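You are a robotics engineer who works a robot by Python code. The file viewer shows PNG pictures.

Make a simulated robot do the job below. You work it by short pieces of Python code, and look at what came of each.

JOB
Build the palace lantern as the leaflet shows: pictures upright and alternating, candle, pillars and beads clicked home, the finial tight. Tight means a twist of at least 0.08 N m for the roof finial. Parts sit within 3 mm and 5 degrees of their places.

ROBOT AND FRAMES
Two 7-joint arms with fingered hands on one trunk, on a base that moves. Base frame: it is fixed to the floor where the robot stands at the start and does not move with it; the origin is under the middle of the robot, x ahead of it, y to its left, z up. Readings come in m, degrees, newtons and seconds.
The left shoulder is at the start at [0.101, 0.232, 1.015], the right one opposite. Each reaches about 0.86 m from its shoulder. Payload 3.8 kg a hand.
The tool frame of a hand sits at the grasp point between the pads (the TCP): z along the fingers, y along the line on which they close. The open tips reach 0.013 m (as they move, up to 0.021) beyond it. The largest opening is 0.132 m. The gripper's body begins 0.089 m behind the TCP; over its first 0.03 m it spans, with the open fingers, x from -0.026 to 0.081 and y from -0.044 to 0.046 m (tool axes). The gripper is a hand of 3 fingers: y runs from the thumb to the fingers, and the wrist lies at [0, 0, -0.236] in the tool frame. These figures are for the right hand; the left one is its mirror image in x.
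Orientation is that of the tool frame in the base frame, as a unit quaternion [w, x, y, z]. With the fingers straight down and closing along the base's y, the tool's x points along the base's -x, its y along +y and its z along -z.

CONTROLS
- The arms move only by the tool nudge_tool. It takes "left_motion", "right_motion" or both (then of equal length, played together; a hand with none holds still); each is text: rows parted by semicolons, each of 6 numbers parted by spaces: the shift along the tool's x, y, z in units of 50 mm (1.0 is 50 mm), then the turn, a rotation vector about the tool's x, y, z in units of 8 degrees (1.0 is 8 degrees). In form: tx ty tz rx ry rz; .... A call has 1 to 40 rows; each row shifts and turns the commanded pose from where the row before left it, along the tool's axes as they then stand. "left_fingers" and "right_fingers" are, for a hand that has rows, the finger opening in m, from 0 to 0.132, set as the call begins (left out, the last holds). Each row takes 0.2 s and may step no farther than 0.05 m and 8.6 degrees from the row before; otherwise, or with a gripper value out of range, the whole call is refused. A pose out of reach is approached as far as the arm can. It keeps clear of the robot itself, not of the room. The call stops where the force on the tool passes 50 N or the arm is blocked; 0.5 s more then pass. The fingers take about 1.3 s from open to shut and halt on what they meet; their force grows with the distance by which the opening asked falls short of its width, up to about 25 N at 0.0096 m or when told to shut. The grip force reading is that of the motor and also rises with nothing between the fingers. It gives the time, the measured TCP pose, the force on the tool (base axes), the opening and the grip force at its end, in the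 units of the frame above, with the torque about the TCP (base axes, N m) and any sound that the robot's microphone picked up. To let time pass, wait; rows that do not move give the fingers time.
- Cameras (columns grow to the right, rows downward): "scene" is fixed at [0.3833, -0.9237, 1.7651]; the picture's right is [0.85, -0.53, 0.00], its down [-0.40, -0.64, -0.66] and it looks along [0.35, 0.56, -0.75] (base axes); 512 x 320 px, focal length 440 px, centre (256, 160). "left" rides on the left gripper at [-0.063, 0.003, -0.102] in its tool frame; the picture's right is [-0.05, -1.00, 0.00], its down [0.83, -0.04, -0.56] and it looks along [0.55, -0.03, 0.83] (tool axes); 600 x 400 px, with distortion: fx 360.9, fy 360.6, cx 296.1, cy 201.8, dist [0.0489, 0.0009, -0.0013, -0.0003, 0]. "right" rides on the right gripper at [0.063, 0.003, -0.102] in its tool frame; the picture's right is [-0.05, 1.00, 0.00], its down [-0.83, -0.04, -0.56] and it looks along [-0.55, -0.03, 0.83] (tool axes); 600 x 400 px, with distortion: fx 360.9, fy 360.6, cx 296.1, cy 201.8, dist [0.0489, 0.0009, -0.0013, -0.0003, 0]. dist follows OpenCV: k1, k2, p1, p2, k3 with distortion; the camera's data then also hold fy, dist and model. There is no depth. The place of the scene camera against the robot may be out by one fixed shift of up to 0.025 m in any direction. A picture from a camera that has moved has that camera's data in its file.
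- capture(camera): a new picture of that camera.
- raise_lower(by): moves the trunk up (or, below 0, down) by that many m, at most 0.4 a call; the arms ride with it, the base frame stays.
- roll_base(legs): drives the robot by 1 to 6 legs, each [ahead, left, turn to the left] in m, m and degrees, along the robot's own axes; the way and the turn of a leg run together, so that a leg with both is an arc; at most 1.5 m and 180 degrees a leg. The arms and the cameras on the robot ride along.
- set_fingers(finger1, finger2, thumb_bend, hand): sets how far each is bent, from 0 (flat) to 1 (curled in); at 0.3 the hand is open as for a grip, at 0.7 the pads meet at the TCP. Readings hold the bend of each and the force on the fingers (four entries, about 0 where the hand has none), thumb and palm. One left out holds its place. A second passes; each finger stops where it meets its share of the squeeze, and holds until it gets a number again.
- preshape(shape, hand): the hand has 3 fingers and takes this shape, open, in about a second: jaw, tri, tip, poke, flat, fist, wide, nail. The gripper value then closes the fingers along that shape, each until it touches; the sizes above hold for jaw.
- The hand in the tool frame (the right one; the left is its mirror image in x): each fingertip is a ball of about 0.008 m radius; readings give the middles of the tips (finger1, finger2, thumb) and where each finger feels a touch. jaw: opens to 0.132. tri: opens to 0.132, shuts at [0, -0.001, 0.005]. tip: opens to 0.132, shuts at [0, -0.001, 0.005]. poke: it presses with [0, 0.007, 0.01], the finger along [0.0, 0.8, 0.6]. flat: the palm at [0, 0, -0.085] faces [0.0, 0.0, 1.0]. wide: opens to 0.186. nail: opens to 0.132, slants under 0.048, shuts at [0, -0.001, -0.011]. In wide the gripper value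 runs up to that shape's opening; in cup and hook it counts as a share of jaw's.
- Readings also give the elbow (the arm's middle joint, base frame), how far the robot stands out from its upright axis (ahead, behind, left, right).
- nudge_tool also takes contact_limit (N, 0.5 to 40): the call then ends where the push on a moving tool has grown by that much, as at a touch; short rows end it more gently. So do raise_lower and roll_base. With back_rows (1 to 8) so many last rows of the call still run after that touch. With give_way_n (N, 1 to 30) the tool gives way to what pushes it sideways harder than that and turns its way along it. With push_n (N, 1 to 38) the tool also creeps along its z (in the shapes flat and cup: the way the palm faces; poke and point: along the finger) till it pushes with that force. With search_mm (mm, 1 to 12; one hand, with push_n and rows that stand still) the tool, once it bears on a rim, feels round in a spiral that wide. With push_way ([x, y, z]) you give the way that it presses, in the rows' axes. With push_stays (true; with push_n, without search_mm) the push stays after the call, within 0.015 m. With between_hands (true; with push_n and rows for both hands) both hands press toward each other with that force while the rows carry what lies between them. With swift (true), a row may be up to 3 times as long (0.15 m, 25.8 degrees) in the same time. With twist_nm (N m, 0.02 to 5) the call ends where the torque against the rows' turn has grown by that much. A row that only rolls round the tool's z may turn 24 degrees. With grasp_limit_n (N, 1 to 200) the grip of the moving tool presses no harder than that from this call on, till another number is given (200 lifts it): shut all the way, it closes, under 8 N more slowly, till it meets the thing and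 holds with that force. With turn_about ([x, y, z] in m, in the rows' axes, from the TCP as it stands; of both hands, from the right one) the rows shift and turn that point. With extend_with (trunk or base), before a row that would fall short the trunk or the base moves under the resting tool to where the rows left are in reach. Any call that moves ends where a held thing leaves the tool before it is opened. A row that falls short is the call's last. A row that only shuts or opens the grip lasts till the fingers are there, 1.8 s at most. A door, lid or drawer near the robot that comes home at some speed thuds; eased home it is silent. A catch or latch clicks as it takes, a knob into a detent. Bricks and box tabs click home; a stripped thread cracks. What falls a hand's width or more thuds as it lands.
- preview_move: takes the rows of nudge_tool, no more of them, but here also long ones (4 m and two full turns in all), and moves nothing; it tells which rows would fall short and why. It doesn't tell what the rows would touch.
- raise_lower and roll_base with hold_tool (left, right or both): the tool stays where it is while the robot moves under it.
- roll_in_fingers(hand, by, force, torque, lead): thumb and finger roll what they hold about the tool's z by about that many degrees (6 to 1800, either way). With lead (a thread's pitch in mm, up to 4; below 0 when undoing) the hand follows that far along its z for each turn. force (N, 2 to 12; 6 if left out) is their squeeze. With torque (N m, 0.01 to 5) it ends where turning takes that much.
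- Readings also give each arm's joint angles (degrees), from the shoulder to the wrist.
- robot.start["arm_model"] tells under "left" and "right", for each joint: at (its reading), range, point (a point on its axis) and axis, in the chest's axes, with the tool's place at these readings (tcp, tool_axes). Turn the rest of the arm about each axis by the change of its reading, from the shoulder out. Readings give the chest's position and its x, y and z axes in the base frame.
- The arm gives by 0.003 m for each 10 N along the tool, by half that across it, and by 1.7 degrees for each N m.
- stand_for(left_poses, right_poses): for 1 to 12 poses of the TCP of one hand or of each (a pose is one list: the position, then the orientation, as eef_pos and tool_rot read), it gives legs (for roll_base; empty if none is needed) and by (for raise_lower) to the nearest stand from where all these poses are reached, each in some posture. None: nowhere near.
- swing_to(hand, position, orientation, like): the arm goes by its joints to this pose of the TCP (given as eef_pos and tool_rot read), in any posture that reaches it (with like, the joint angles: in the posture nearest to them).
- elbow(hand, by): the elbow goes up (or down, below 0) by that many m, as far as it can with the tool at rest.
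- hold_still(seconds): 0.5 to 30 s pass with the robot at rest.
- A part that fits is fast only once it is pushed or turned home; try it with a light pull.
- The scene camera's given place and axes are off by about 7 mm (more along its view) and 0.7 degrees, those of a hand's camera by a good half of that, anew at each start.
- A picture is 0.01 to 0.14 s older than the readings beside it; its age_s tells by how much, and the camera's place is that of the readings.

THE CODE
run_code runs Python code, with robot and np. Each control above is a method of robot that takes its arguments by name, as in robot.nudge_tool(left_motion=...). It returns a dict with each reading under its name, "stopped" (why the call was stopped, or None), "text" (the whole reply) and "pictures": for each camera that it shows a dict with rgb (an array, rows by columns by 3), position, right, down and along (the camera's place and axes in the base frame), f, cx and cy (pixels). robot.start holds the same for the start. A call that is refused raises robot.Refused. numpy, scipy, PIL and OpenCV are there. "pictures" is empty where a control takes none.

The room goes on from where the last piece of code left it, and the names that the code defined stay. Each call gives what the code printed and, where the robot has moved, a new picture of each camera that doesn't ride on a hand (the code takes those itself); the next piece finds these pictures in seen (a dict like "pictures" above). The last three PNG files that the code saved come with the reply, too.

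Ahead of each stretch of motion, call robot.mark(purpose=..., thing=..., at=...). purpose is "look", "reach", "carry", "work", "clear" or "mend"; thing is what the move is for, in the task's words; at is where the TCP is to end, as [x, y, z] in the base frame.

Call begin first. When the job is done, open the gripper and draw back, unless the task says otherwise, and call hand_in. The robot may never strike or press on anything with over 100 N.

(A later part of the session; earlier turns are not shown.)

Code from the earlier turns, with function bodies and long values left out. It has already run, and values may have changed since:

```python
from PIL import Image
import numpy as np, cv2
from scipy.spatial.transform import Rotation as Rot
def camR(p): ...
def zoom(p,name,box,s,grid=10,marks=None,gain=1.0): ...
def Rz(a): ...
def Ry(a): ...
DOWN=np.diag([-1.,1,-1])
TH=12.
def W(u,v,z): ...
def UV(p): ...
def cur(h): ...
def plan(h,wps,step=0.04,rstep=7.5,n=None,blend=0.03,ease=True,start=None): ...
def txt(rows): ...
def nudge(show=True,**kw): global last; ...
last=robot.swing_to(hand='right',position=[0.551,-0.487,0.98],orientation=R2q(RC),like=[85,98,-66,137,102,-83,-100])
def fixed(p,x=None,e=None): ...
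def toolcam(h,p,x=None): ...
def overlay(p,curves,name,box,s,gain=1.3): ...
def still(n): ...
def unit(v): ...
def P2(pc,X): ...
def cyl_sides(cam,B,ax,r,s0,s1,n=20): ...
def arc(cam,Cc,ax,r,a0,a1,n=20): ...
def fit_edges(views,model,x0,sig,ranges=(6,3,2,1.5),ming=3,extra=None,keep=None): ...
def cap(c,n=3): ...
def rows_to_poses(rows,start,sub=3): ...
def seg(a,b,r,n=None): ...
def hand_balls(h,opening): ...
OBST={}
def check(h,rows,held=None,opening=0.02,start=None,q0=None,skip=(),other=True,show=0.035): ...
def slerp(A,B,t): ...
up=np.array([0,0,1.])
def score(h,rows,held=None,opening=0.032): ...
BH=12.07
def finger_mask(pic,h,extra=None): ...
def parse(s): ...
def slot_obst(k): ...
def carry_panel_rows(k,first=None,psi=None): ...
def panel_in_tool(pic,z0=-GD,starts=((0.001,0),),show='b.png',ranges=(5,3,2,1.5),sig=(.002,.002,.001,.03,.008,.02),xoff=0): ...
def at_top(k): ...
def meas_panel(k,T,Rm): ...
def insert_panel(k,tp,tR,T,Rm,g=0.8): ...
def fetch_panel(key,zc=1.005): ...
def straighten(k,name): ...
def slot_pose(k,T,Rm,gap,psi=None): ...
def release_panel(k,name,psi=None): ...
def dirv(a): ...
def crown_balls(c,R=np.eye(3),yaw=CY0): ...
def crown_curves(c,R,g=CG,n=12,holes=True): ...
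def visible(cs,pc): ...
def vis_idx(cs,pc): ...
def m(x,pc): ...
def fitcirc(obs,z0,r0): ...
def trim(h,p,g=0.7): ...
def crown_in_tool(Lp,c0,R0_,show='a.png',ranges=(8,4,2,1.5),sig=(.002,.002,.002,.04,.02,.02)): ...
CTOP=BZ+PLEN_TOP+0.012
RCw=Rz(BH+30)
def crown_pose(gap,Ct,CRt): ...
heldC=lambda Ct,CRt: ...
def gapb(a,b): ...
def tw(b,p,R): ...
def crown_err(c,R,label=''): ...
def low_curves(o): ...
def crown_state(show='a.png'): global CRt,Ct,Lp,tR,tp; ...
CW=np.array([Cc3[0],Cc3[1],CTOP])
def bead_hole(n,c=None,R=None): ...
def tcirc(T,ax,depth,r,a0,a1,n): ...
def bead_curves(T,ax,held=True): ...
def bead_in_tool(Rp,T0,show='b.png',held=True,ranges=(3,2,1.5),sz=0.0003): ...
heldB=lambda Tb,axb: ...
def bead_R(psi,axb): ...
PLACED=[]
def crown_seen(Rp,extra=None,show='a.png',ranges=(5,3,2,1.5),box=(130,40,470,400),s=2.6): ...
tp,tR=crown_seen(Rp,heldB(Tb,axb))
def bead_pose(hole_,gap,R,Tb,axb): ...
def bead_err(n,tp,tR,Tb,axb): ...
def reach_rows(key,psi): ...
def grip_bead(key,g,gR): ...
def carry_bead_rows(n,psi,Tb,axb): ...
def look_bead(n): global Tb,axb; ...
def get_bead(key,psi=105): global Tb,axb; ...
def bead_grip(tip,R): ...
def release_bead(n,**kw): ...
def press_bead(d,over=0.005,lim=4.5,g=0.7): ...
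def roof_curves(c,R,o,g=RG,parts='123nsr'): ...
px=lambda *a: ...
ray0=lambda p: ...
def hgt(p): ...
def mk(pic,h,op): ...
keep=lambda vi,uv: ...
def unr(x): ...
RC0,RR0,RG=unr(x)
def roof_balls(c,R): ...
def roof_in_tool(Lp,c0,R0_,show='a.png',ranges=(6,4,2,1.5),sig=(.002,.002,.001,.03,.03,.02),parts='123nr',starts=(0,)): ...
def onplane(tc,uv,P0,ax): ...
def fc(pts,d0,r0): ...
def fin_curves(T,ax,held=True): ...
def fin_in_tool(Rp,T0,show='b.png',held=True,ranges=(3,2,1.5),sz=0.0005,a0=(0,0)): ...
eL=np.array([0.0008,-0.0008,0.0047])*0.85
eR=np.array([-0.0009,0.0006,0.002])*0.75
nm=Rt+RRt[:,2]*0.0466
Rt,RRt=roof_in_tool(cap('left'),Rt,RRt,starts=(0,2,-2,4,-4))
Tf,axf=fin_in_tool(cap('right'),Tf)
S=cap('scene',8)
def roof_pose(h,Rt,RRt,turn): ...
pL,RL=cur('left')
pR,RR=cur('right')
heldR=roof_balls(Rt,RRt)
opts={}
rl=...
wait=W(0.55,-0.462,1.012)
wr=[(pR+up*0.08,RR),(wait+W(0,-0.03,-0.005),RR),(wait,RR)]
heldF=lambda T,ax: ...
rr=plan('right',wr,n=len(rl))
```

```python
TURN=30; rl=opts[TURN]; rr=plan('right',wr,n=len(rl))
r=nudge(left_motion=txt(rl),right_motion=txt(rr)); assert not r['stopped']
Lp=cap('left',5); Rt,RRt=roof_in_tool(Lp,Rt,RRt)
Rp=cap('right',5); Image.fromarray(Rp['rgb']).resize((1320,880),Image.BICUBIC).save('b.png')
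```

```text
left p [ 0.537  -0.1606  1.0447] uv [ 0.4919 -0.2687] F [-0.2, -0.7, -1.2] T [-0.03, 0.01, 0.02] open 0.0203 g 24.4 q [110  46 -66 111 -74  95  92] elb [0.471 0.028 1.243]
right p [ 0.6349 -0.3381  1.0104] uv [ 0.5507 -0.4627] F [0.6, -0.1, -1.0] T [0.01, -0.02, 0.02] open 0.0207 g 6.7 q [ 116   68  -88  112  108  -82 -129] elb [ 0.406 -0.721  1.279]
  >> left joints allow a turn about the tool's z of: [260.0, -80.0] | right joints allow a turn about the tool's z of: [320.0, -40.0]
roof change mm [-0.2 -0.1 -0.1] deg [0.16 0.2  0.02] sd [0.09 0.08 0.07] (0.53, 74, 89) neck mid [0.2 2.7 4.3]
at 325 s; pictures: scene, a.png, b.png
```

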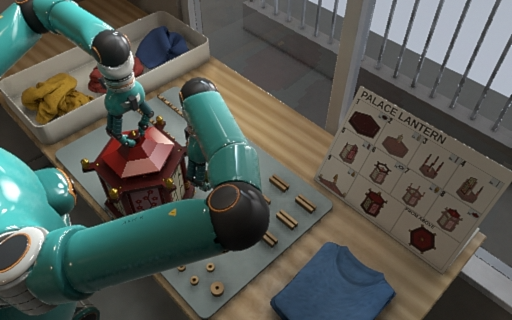

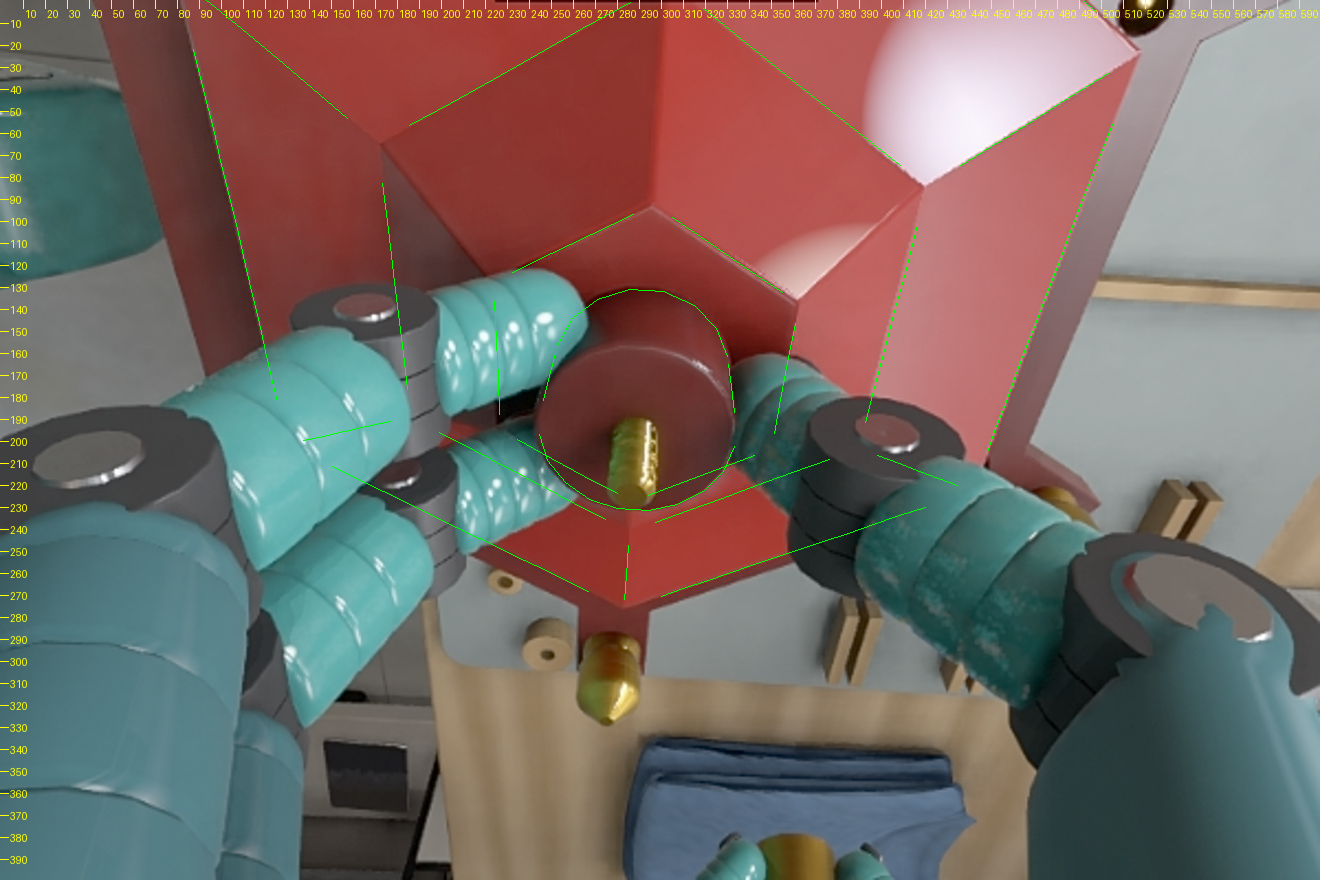

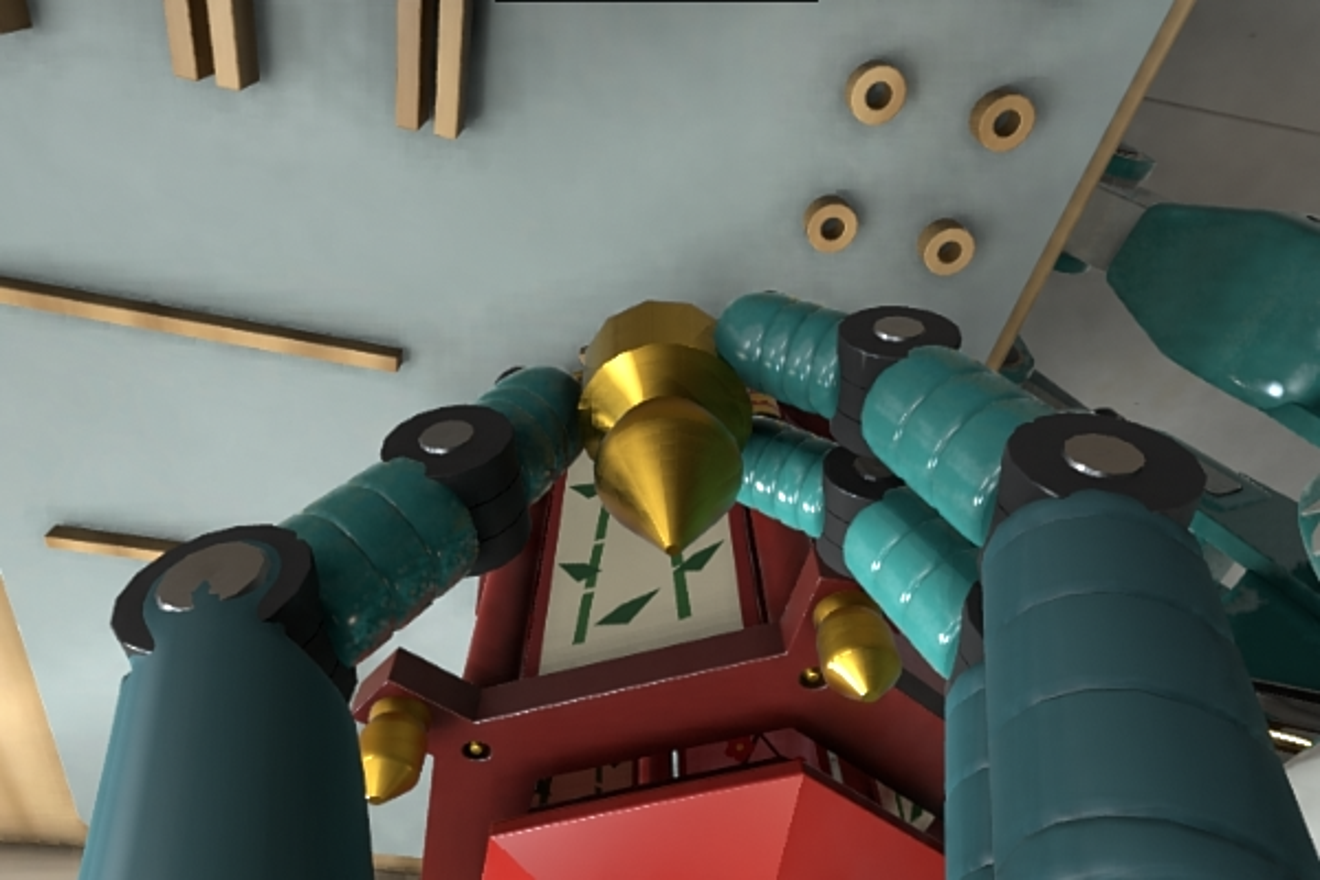

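```python
def roof_err(c,R,label):
    Q=Rot.from_matrix(R@Rz(BH+TURN).T).as_rotvec(degrees=True); pb=c-R[:,2]*0.010
    print(label,'plug off uv mm',(UV(pb-CW)[:2]*1000).round(1),'rim top above crown %.1f'%((c[2]-CTOP)*1000),'rot',UV(Q).round(2))
def left_on_crown(Lp,show=None):
    tc=toolcam('left',Lp); p,R=cur('left'); c0,R0_=R.T@(CW-p),R.T@RCw
    mask=finger_mask(Lp,'left'); poly=P2(tc,np.array([Rt+RRt@(dirv(60*i)*(RG['r1']+0.002)) for i in range(6)])); cv2.fillConvexPoly(mask,poly.astype(np.int32),1)
    for n in PLACED:
        for hh in (0.003,0.012,0.02):
            X=R.T@(bead_hole(n)+up*hh-p); cc=(X-tc['position'])@camR(tc)
            if cc[2]>0.03 and np.abs(cc[:2]/cc[2]).max()<1.3: cv2.circle(mask,tuple(P2(tc,X)[0].astype(int).tolist()),int(0.0095*361/cc[2]+1),1,-1)
    keep=lambda vi,uv: mask[np.clip(uv[:,1],0,399).astype(int),np.clip(uv[:,0],0,599).astype(int)]==0
    idx=vis_idx(crown_curves(c0,R0_),tc)
    def un(x):
        Q=Rot.from_rotvec(x[3:]).as_matrix(); return c0+x[:3]*[1,1,0.3],Q@R0_
    def m(x,pc):
        cs=crown_curves(*un(x),n=24); return [cs[i] for i in idx]
    x,sd,q=fit_edges([tc],m,np.zeros(6),[.001,.001,.001,.004,.004,.005],ranges=(4,3,2,1.5),keep=keep,ming=4); c,Rc=un(x); tR=RCw@Rc.T
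    print('left on crown',(x[:3]*1000).round(1),np.degrees(x[3:]).round(2),q)
    if show: overlay(Lp,[(P2(tc,c_),(0,255,0)) for c_ in m(x,tc)],show,(0,0,600,400),2.2,gain=1.4)
    return CW-tR@c,tR
def roof_state(show=True):
    global Rt,RRt,tp,tR
    Lp=cap('left',4); Rt,RRt=roof_in_tool(Lp,Rt,RRt,show=None,ranges=(3,2,1.5)); pL,RL=cur('left'); roof_err(pL+RL@Rt,RL@RRt,'readings')
    tp,tR=left_on_crown(Lp,'a.png' if show else None); c,R=tp+tR@Rt,tR@RRt; roof_err(c,R,'left cam')
    Rp=cap('right',5); p,R_=cur('right'); rb=roof_balls(c,R); rp,rR=crown_seen(Rp,np.r_[heldF(Tf,axf),np.c_[(rb[:,:3]-p)@R_,rb[:,3]]],show=None)
    tc=toolcam('right',Rp); pc=dict(tc); pc['position']=rp+rR@tc['position']; pc['right'],pc['down'],pc['along']=(rR@camR(tc)).T
    return Rp,pc,c,R
Rp,pc,c,R=roof_state()
hexl=lambda c,R,r,h:[np.array([c+R@(dirv(60*i)*r+up*h) for i in range(7)])]
cv=[(P2(pc,k_),(0,255,0)) for k_ in visible(roof_curves(c,R,pc['position'],RG,'1r'),pc)+visible(crown_curves(CW,RCw),pc)]+[(P2(pc,k_),(255,255,0)) for k_ in hexl(c,R,0.076,-0.0135)+hexl(c,R,0.0884,-0.003)]
overlay(Rp,cv,'b.png',(200,290,440,400),6.5,gain=2.0); zoom(Rp,'c.png',(200,290,440,400),6.5,gain=2.2)
```

```text
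roof change mm [ 0. -0.  0.] deg [-0.03  0.01  0.  ] sd [0.09 0.08 0.07] (0.54, 71, 89) neck mid [0.2 2.7 4.3]
readings plug off uv mm [ 2.3 -1.2] rim top above crown 18.2 rot [-0.54 -0.39 -0.03]
left on crown [ 1.8 -0.1  1.4] [-0.1  -0.07  0.18] (0.07, 74, 76)
left cam plug off uv mm [2.2 0.6] rim top above crown 18.6 rot [-0.6  -0.49  0.15]
crown seen [1.6 0.4 0. ] [-0.16  0.04 -0.26] sd [0.28 0.4  0.5 ] (0.15, 88, 93)
at 325 s; pictures: a.png, b.png, c.png
```

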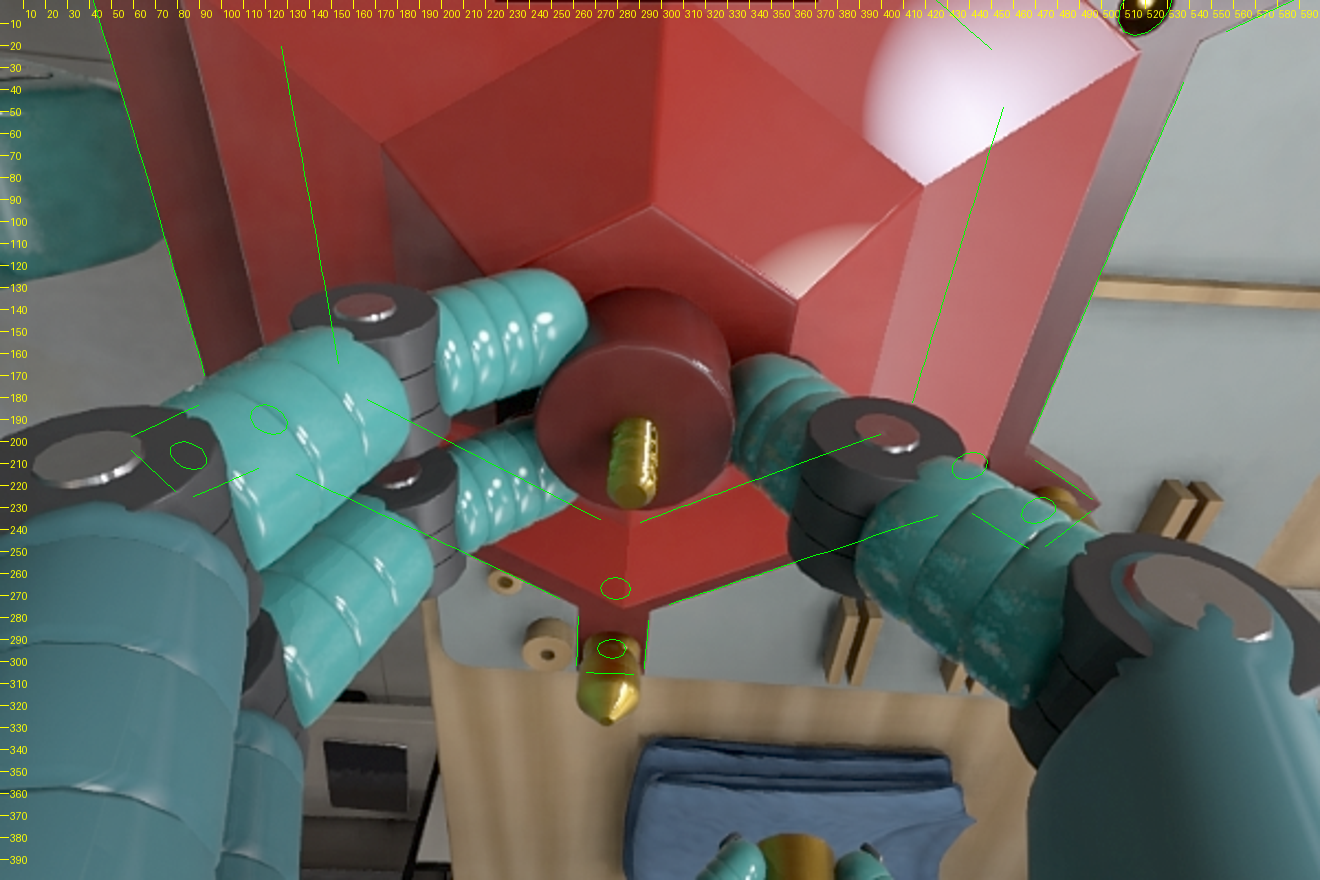

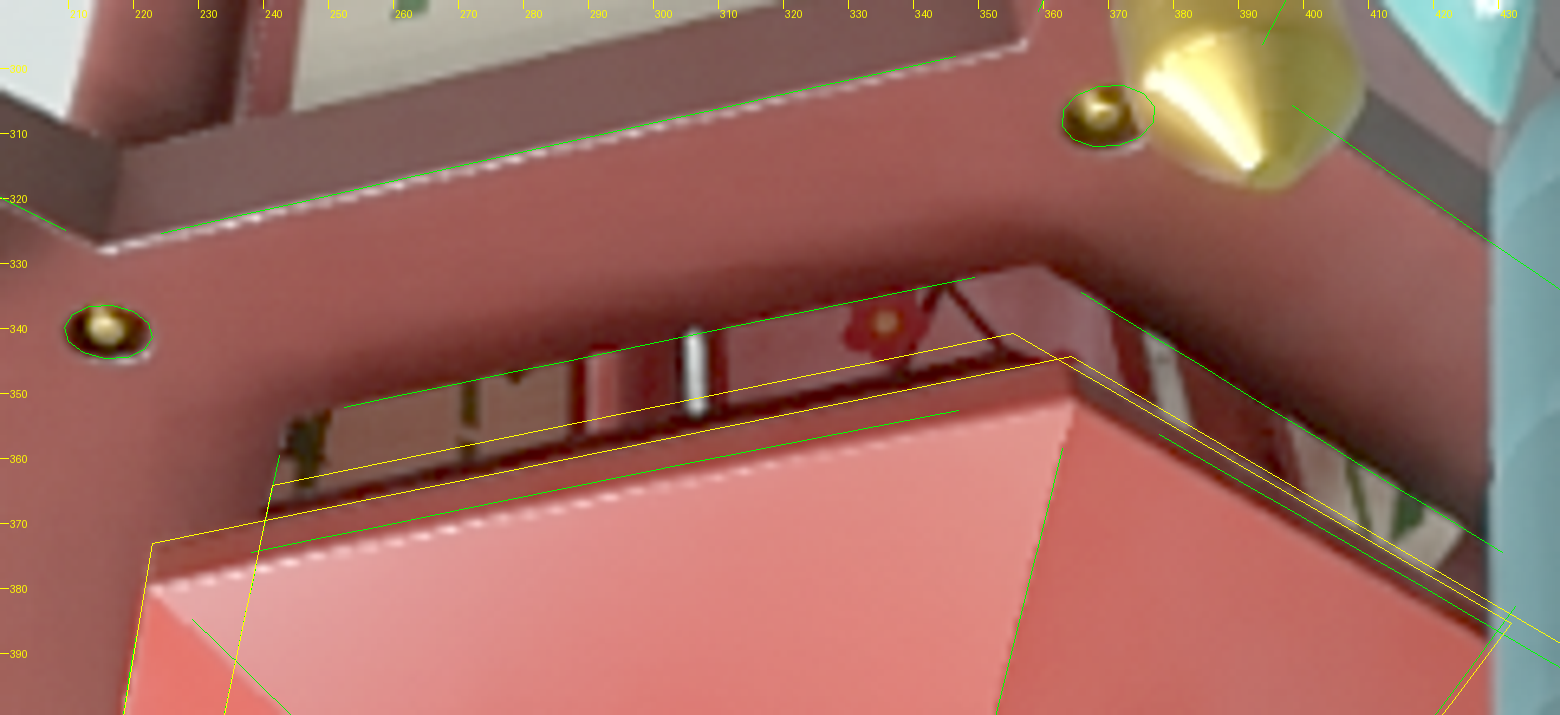

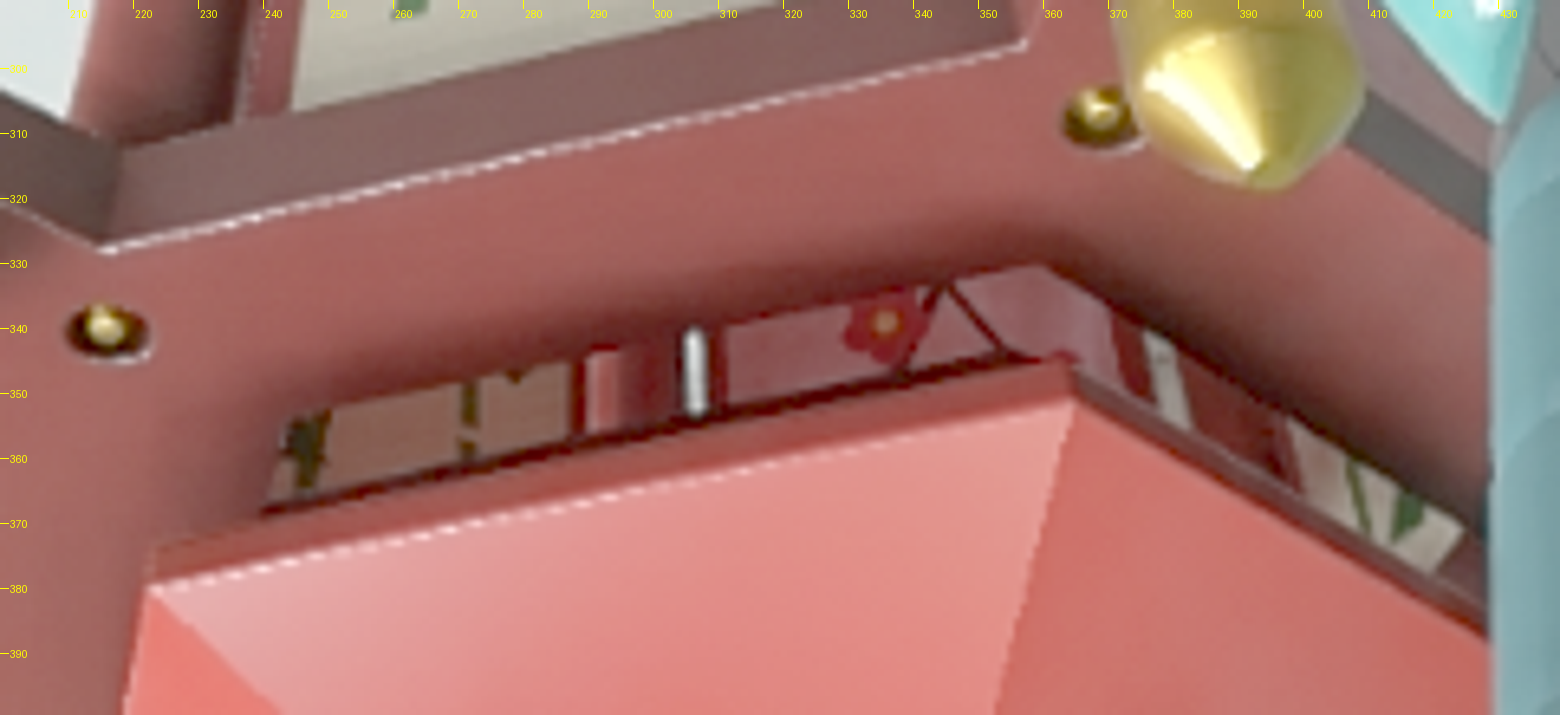

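```python
hp,hR=roof_pose(0.0165,Rt,RRt,TURN); hp=hp+W(0.0003,0,0)
r1=plan('left',[(hp,hR)],start=(tp,tR),n=1,ease=False)
dn=[np.r_[hR.T@np.array([0,0,-0.0155/6])/0.05,0,0,0]]*6
r=nudge(left_motion=txt(r1+dn),contact_limit=4)
Rp,pc,c,R=roof_state()
cv=[(P2(pc,k_),(0,255,0)) for k_ in visible(roof_curves(c,R,pc['position'],RG,'1r'),pc)+visible(crown_curves(CW,RCw),pc)]
overlay(Rp,cv,'b.png',(200,290,440,400),6.5,gain=1.6)
```

```text
STOPPED stopped in row 7 (left hand): the force on the tool changed by as much as was asked; the commanded pose now lies on the row's line, as far along as the tool got
left p [ 0.5339 -0.1609  1.0308] uv [ 0.4888 -0.2684] F [0.0, 0.0, 0.7] T [-0.02, -0.04, 0.0] open 0.0203 g 25.1 q [109  45 -68 111 -75  95  92] elb [0.475 0.025 1.238]
  >> left joints allow a turn about the tool's z of: [260.0, -80.0] | stopped in row 7 (left hand): the force on the tool changed by as much as was asked; the commanded pose now lies on the row's line, as far along as the tool got
roof change mm [ 0.  -0.1 -0.1] deg [ 0.03  0.05 -0.05] sd [0.09 0.07 0.07] (0.51, 72, 89) neck mid [0.2 2.6 4.2]
readings plug off uv mm [-1.2 -0.3] rim top above crown 4.5 rot [0.03 0.09 0.01]
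left on crown [ 1.   1.2 -3.1] [-0.07 -0.21  0.13] (0.07, 90, 93)
left cam plug off uv mm [-0.   0.7] rim top above crown 3.5 rot [-0.18  0.02  0.15]
crown seen [1.6 0.3 0. ] [-0.16  0.1  -0.19] sd [0.39 0.43 0.5 ] (0.18, 49, 53)
at 327 s; pictures: scene, a.png, b.png
```

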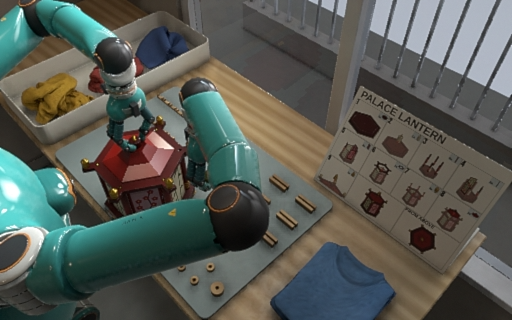

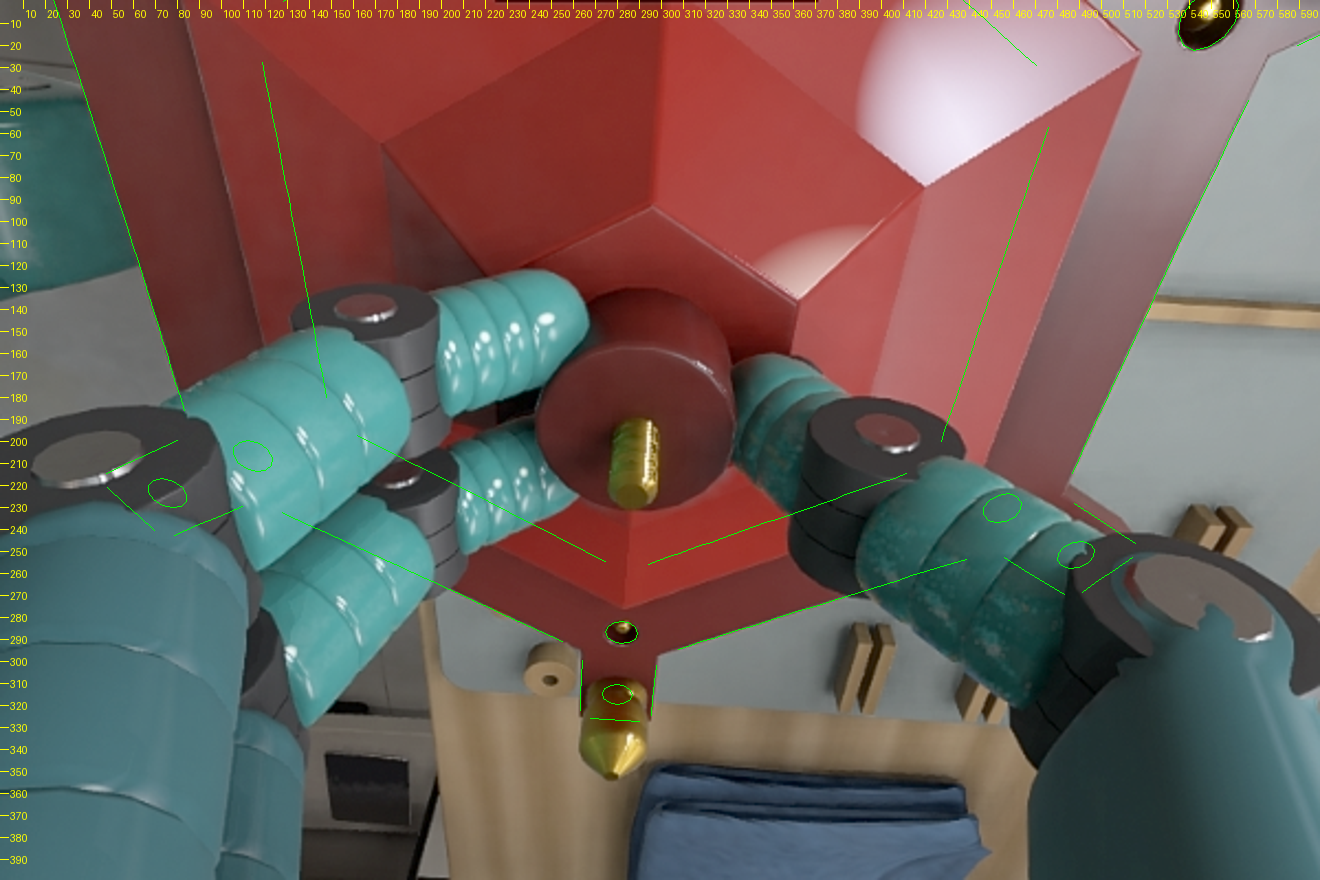

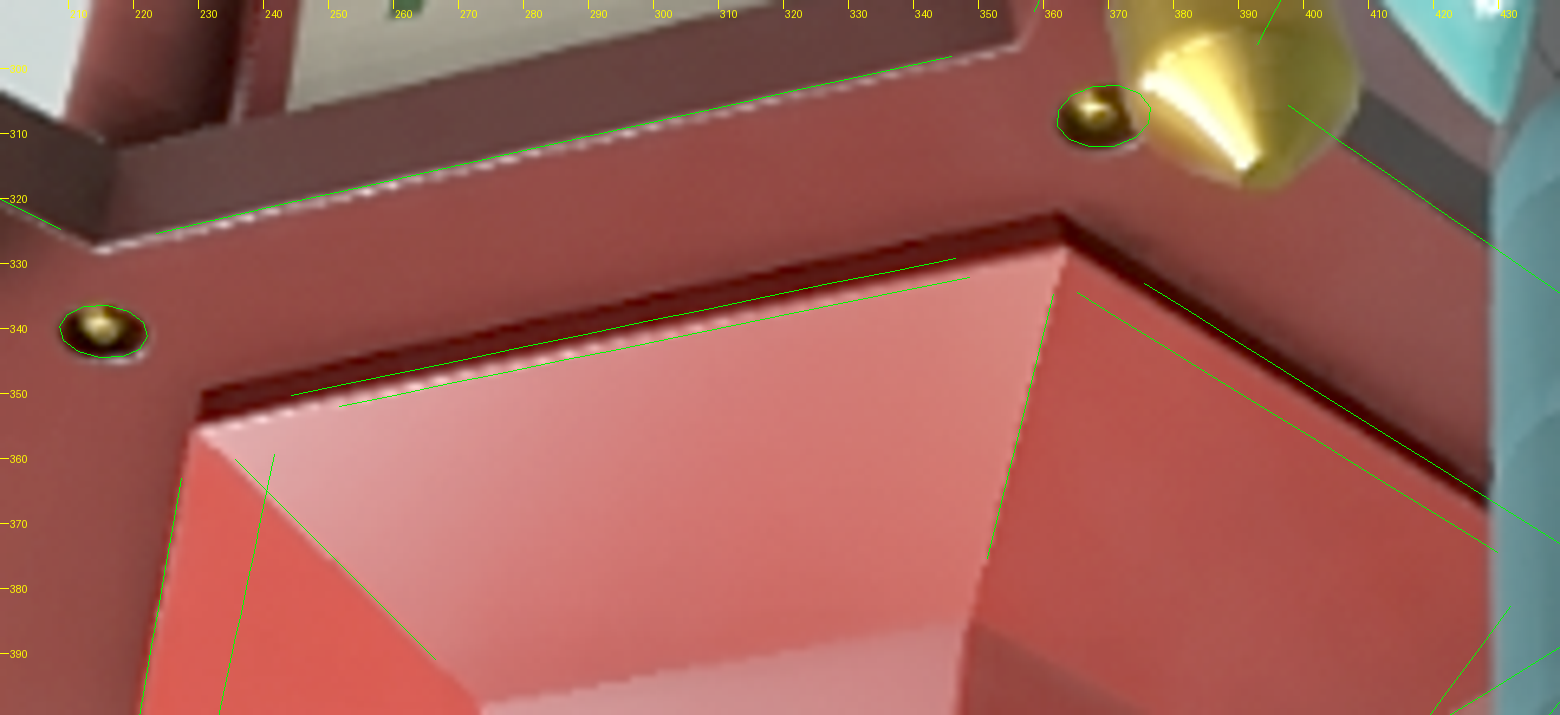

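```python
RFc=np.array([c[0],c[1],CTOP+0.004]); RFR=Rz(BH+TURN+0.1); OBST['roof']=roof_balls(RFc,RFR)
Lp=cap('left',6); tc=toolcam('left',Lp)
def m(x,pc):
    o=pc['position']; ax=RRt[:,2]; c_=Rt+np.array([x[0],x[1],0])
    return cyl_sides(o,c_,ax,x[2],x[5]+0.002,x[3]-0.002,5)+[arc(o,c_+ax*x[3],ax,x[2]-0.0003,125,235,6),arc(o,c_+ax*x[5],ax,x[2],-60,60,6),arc(o,c_+ax*x[5],ax,x[4],95,265,14),arc(o,c_+ax*(x[5]-0.0003),ax,x[4],-70,70,10)]
x,sd,q=fit_edges([tc],m,[0,0,0.003,0.069,0.0137,0.0542],[.0002,.0002,.0005,.002,.0005,.001],ranges=(4,3,2,1.5),ming=2); print((x*1000).round(2),q)
overlay(Lp,[(P2(tc,k_),(0,255,0)) for k_ in m(x,tc)],'a.png',(235,125,345,245),8,gain=1.5)
RG.update(rs=x[2],h5=x[3],h4=x[5],rn=x[4])
STUD=RFc+up*RG['h5']; print(UV(STUD))
pL,RL=cur('left'); pR,RR=cur('right')
RLv=Rz(TH+90)@Ry(30)@DOWN; print(UV(RLv[:,2])); lv=W(0.49,-0.075,1.05)
wl=[(pL+up*0.03,RL),(pL+W(0,0.05,0.04),slerp(RL,RLv,0.2)),(lv,RLv)]
def fin_pose(gap,psi,T,ax):
    R=bead_R(psi,ax); return STUD+up*gap-R@(T+ax*0.046),R
hp,hR=fin_pose(0.005,155,Tf,axf)
wr=[(pR+W(-0.005,0.01,0.055),slerp(RR,hR,0.1)),(hp+W(0.015,-0.04,0.015),slerp(RR,hR,0.85)),(hp,hR)]
rl=plan('left',wl,blend=0.015); rr=plan('right',wr,blend=0.025); print(len(rl),len(rr))
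rl2=rl+[np.zeros(6)]*3; rr2=[np.zeros(6)]*(len(rl2)-len(rr))+rr
check('left',rl2,opening=0.05,other=False); check('right',rr2,heldF(Tf,axf),opening=0.024,other=False)
print(robot.preview_move(left_motion=txt(rl2),right_motion=txt(rr2))['text'].split('\n')[0])
A=rows_to_poses(rl2,cur('left')); Bq=rows_to_poses(rr2,cur('right')); print(min(gapb(tw(hand_balls('left',0.05),*a),tw(hand_balls('right',0.024),*b)) for a,b in zip(A,Bq)))
```

```text
[ 0.01  0.21  2.94 67.92 13.49 54.4 ] (0.36, 40, 46)
[ 0.4872 -0.2676  1.0476]
[-0.    -0.5   -0.866]
7 9
10 rows; clear mm: {'hand-roof': (12, 1)} | q [ 76.  96. -47. 122. -54.  72.  45.] elb [0.268 0.242 1.228] ikerr 0.0
10 rows; clear mm: {'hand-roof': (14, 10), 'held-roof': (0, 10)} | q [ 125.   39.  -78.  102.  113.  -88. -155.] elb [ 0.461 -0.561  1.306] ikerr 0.0
every row is in reach
0.11085618892477227
at 327 s; pictures: scene, a.png
```

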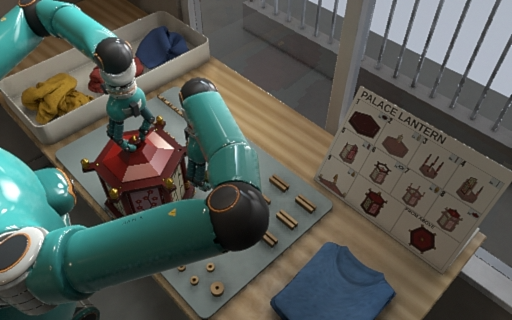

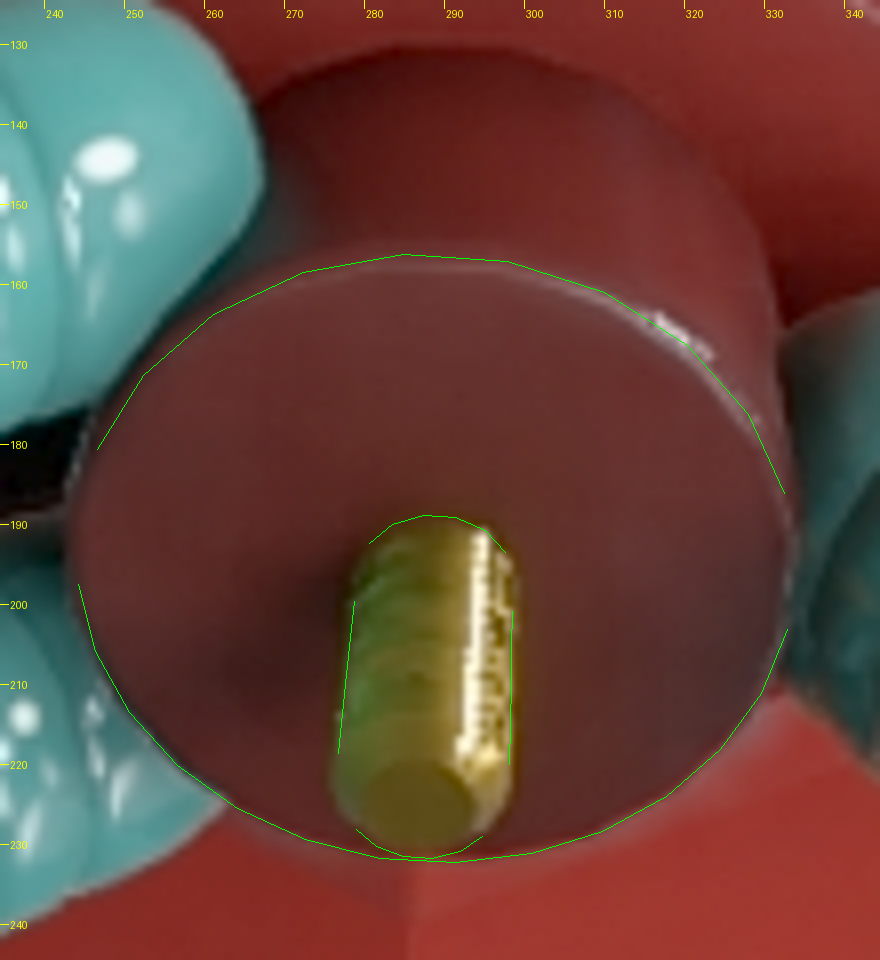

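```python
robot.mark(purpose='clear',thing='roof',at=lv.tolist())
r=nudge(left_motion=still(1),left_fingers=0.05)
robot.mark(purpose='carry',thing='finial',at=(hp-up*0.005).tolist())
r=nudge(left_motion=txt(rl2),right_motion=txt(rr2)); assert not r['stopped']
def roof_seen(Rp,extra,show='a.png',ranges=(5,3,2,1.5)):
    tc=toolcam('right',Rp); p,R=cur('right'); c0,R0_=R.T@(RFc-p),R.T@RFR
    mask=finger_mask(Rp,'right',extra); keep=lambda vi,uv: mask[np.clip(uv[:,1],0,399).astype(int),np.clip(uv[:,0],0,599).astype(int)]==0
    piv=c0+R0_[:,2]*0.05; o=np.array(tc['position'])
    def un(x):
        Q=Rot.from_rotvec(x[3:]).as_matrix(); return piv+x[:3]+Q@(c0-piv),Q@R0_
    def m(x,pc):
        c_,R_=un(x); ax=R_[:,2]
        return roof_curves(c_,R_,o,RG,'123r')+[arc(o,c_+ax*RG['h3'],ax,RG['rn'],-75,75,10),arc(o,c_+ax*(RG['h4']-0.0003),ax,RG['rn'],-75,75,10)]
    x,sd,q=fit_edges([tc],m,np.zeros(6),[.001,.001,.0007,.004,.004,.006],ranges=ranges,keep=keep,ming=2.5); c_,Rc=un(x); tR=RFR@Rc.T
    print('roof seen',(x[:3]*1000).round(1),np.degrees(x[3:]).round(2),'sd',(sd[:3]*1000).round(2),q)
    if show: overlay(Rp,[(P2(tc,k_),(0,255,0)) for k_ in m(x,tc)],show,(90,0,510,300),3,gain=1.3)
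    return RFc-tR@c_,tR
def look_fin(held=True):
    global Tf,axf,tp,tR
    Rp=cap('right',4); Tf,axf=fin_in_tool(Rp,Tf,held=held,ranges=(2,1.5),sz=0.0001,a0=axf[:2]); tp,tR=roof_seen(Rp,heldF(Tf,axf))
    f=tp+tR@(Tf+axf*0.046); d=f-STUD; print('foot off uv mm',(UV(d)[:2]*1000).round(1),'above stud tip %.1f'%(d[2]*1000),'tilt',np.degrees(UV(tR@axf)[:2]).round(1))
    Lp=cap('left',5); u,v=P2(fixed(Lp),STUD)[0].astype(int); zoom(Lp,'c.png',(u-50,v-45,u+50,v+55),9,gain=1.4); return d
d=look_fin()
```

```text
left p [ 0.534  -0.1609  1.0308] uv [ 0.4889 -0.2684] F [0.1, 0.1, -0.5] T [-0.03, 0.01, -0.01] open 0.0497 g 0.1 q [109  45 -68 111 -75  95  92] elb [0.475 0.025 1.238]
  >> left joints allow a turn about the tool's z of: [260.0, -80.0]
left p [0.4949 0.0283 1.0486] uv [ 0.49   -0.0752] F [0.5, 1.2, -0.5] T [0.0, 0.05, -0.01] open 0.0498 g 0.0 q [ 75  96 -46 122 -54  72  45] elb [0.268 0.244 1.228]
right p [ 0.531  -0.1591  1.0689] uv [ 0.4863 -0.266 ] F [-0.2, 0.3, -0.2] T [-0.03, 0.03, 0.0] open 0.0206 g 7.2 q [ 124   38  -78  102  113  -89 -154] elb [ 0.462 -0.558  1.303]
  >> left joints allow a turn about the tool's z of: [230.0, -130.0] | right joints allow a turn about the tool's z of: [360.0, -20.0]
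finial tip mm [ -0.6   1.7 -30.2] tilt deg [ 1.4 -0.7] foot [ 0.5  1.1 16.3] (0.39, 39, 41)
roof seen [-1.1  0.6  1.4] [-0.2  -0.05  0.11] sd [0.09 0.08 0.15] (0.26, 81, 89)
foot off uv mm [0.4 0.1] above stud tip 7.0 tilt [ 2.1 -0.7]
at 330 s; pictures: scene, b.png, a.png, c.png
```

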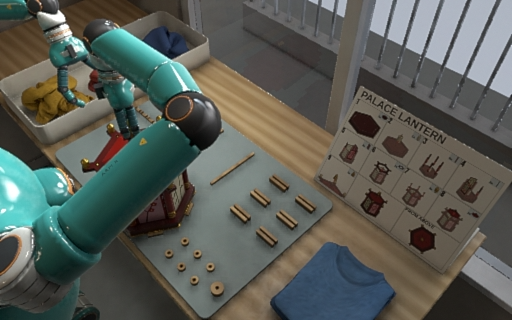

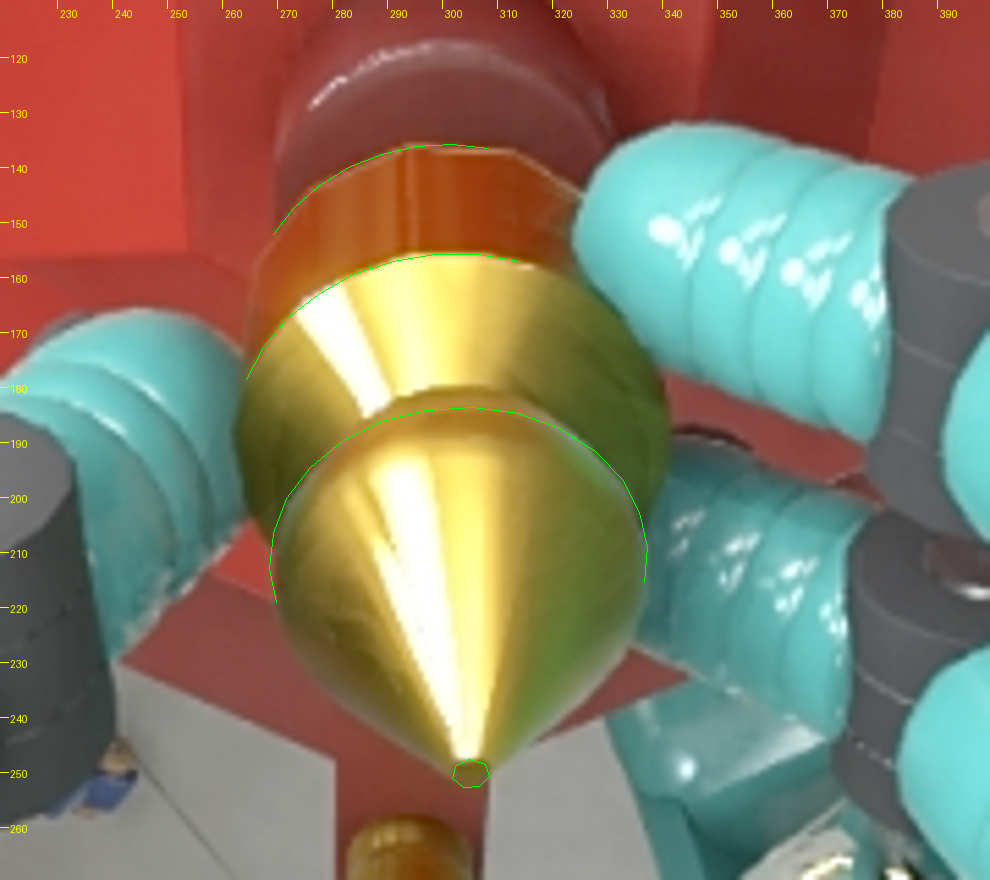

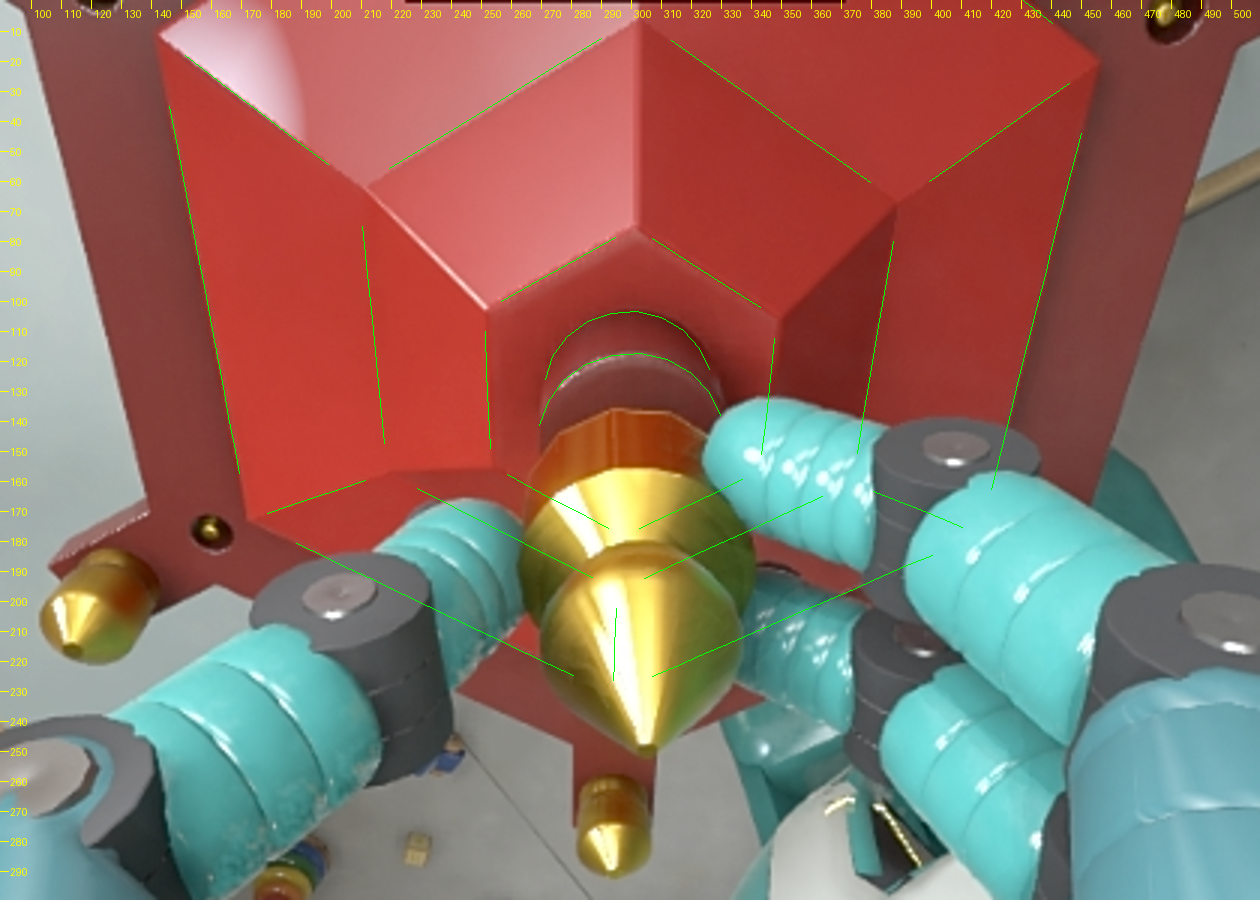

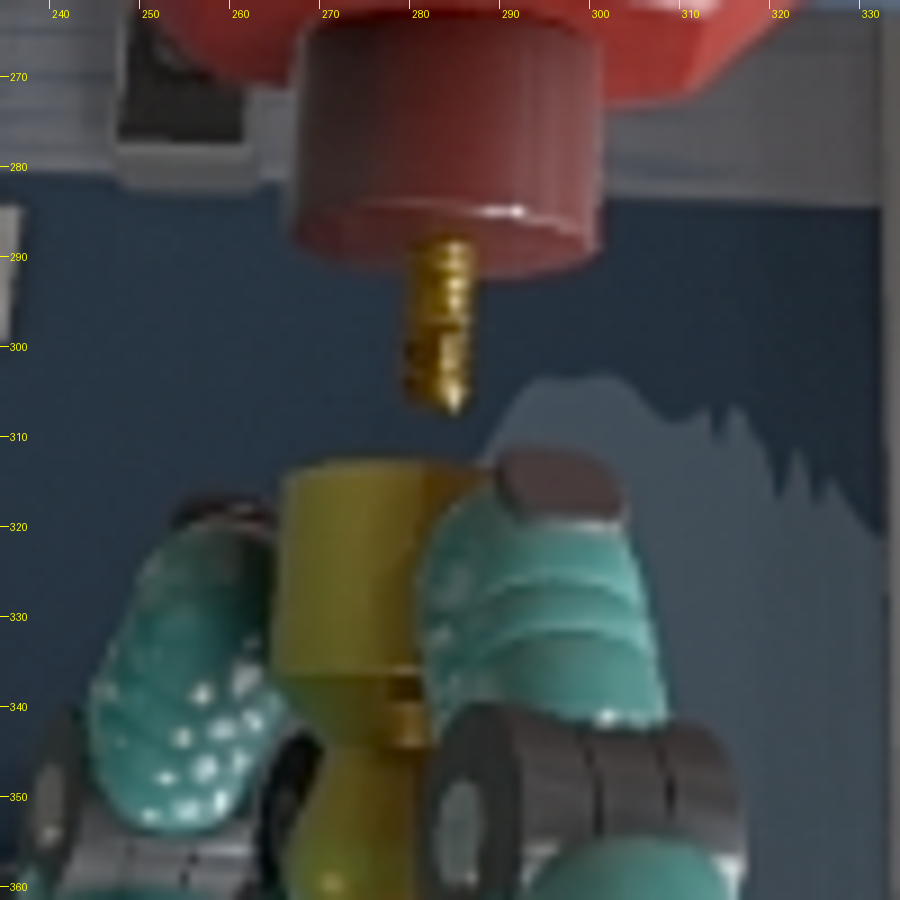

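```python
Rv=Rz(TH+160)@DOWN; footT=Tf+axf*0.046
a=(STUD+up*0.003-Rv@footT+W(0.0001,0,0),Rv)
r1=plan('right',[a],start=(tp,tR),n=1,ease=False)
r=nudge(right_motion=txt(r1+[np.array([0,0,0.0018/0.05,0,0,0])]*7),contact_limit=2.5)
d=look_fin()
```

```text
STOPPED stopped in row 6 (right hand): the force on the tool changed by as much as was asked; the commanded pose now lies on the row's line, as far along as the tool got
right p [ 0.5327 -0.1603  1.0631] uv [ 0.4877 -0.2676] F [0.4, 0.3, -0.4] T [0.0, 0.0, 0.03] open 0.0207 g 6.7 q [ 124   39  -78  103  112  -87 -159] elb [ 0.465 -0.567  1.302]
  >> right joints allow a turn about the tool's z of: [360.0, -10.0] | stopped in row 6 (right hand): the force on the tool changed by as much as was asked; the commanded pose now lies on the row's line, as far along as the tool got
finial tip mm [ -0.2   1.2 -30.2] tilt deg [ 0.6 -0.2] foot [ 0.3  1.  16.3] (0.37, 39, 41)
roof seen [-0.   1.2 -0.4] [-0.14 -0.03  0.08] sd [0.09 0.08 0.14] (0.27, 77, 88)
foot off uv mm [0.9 0.1] above stud tip -0.6 tilt [0.8 0.2]
at 332 s; pictures: scene, b.png, a.png, c.png
```

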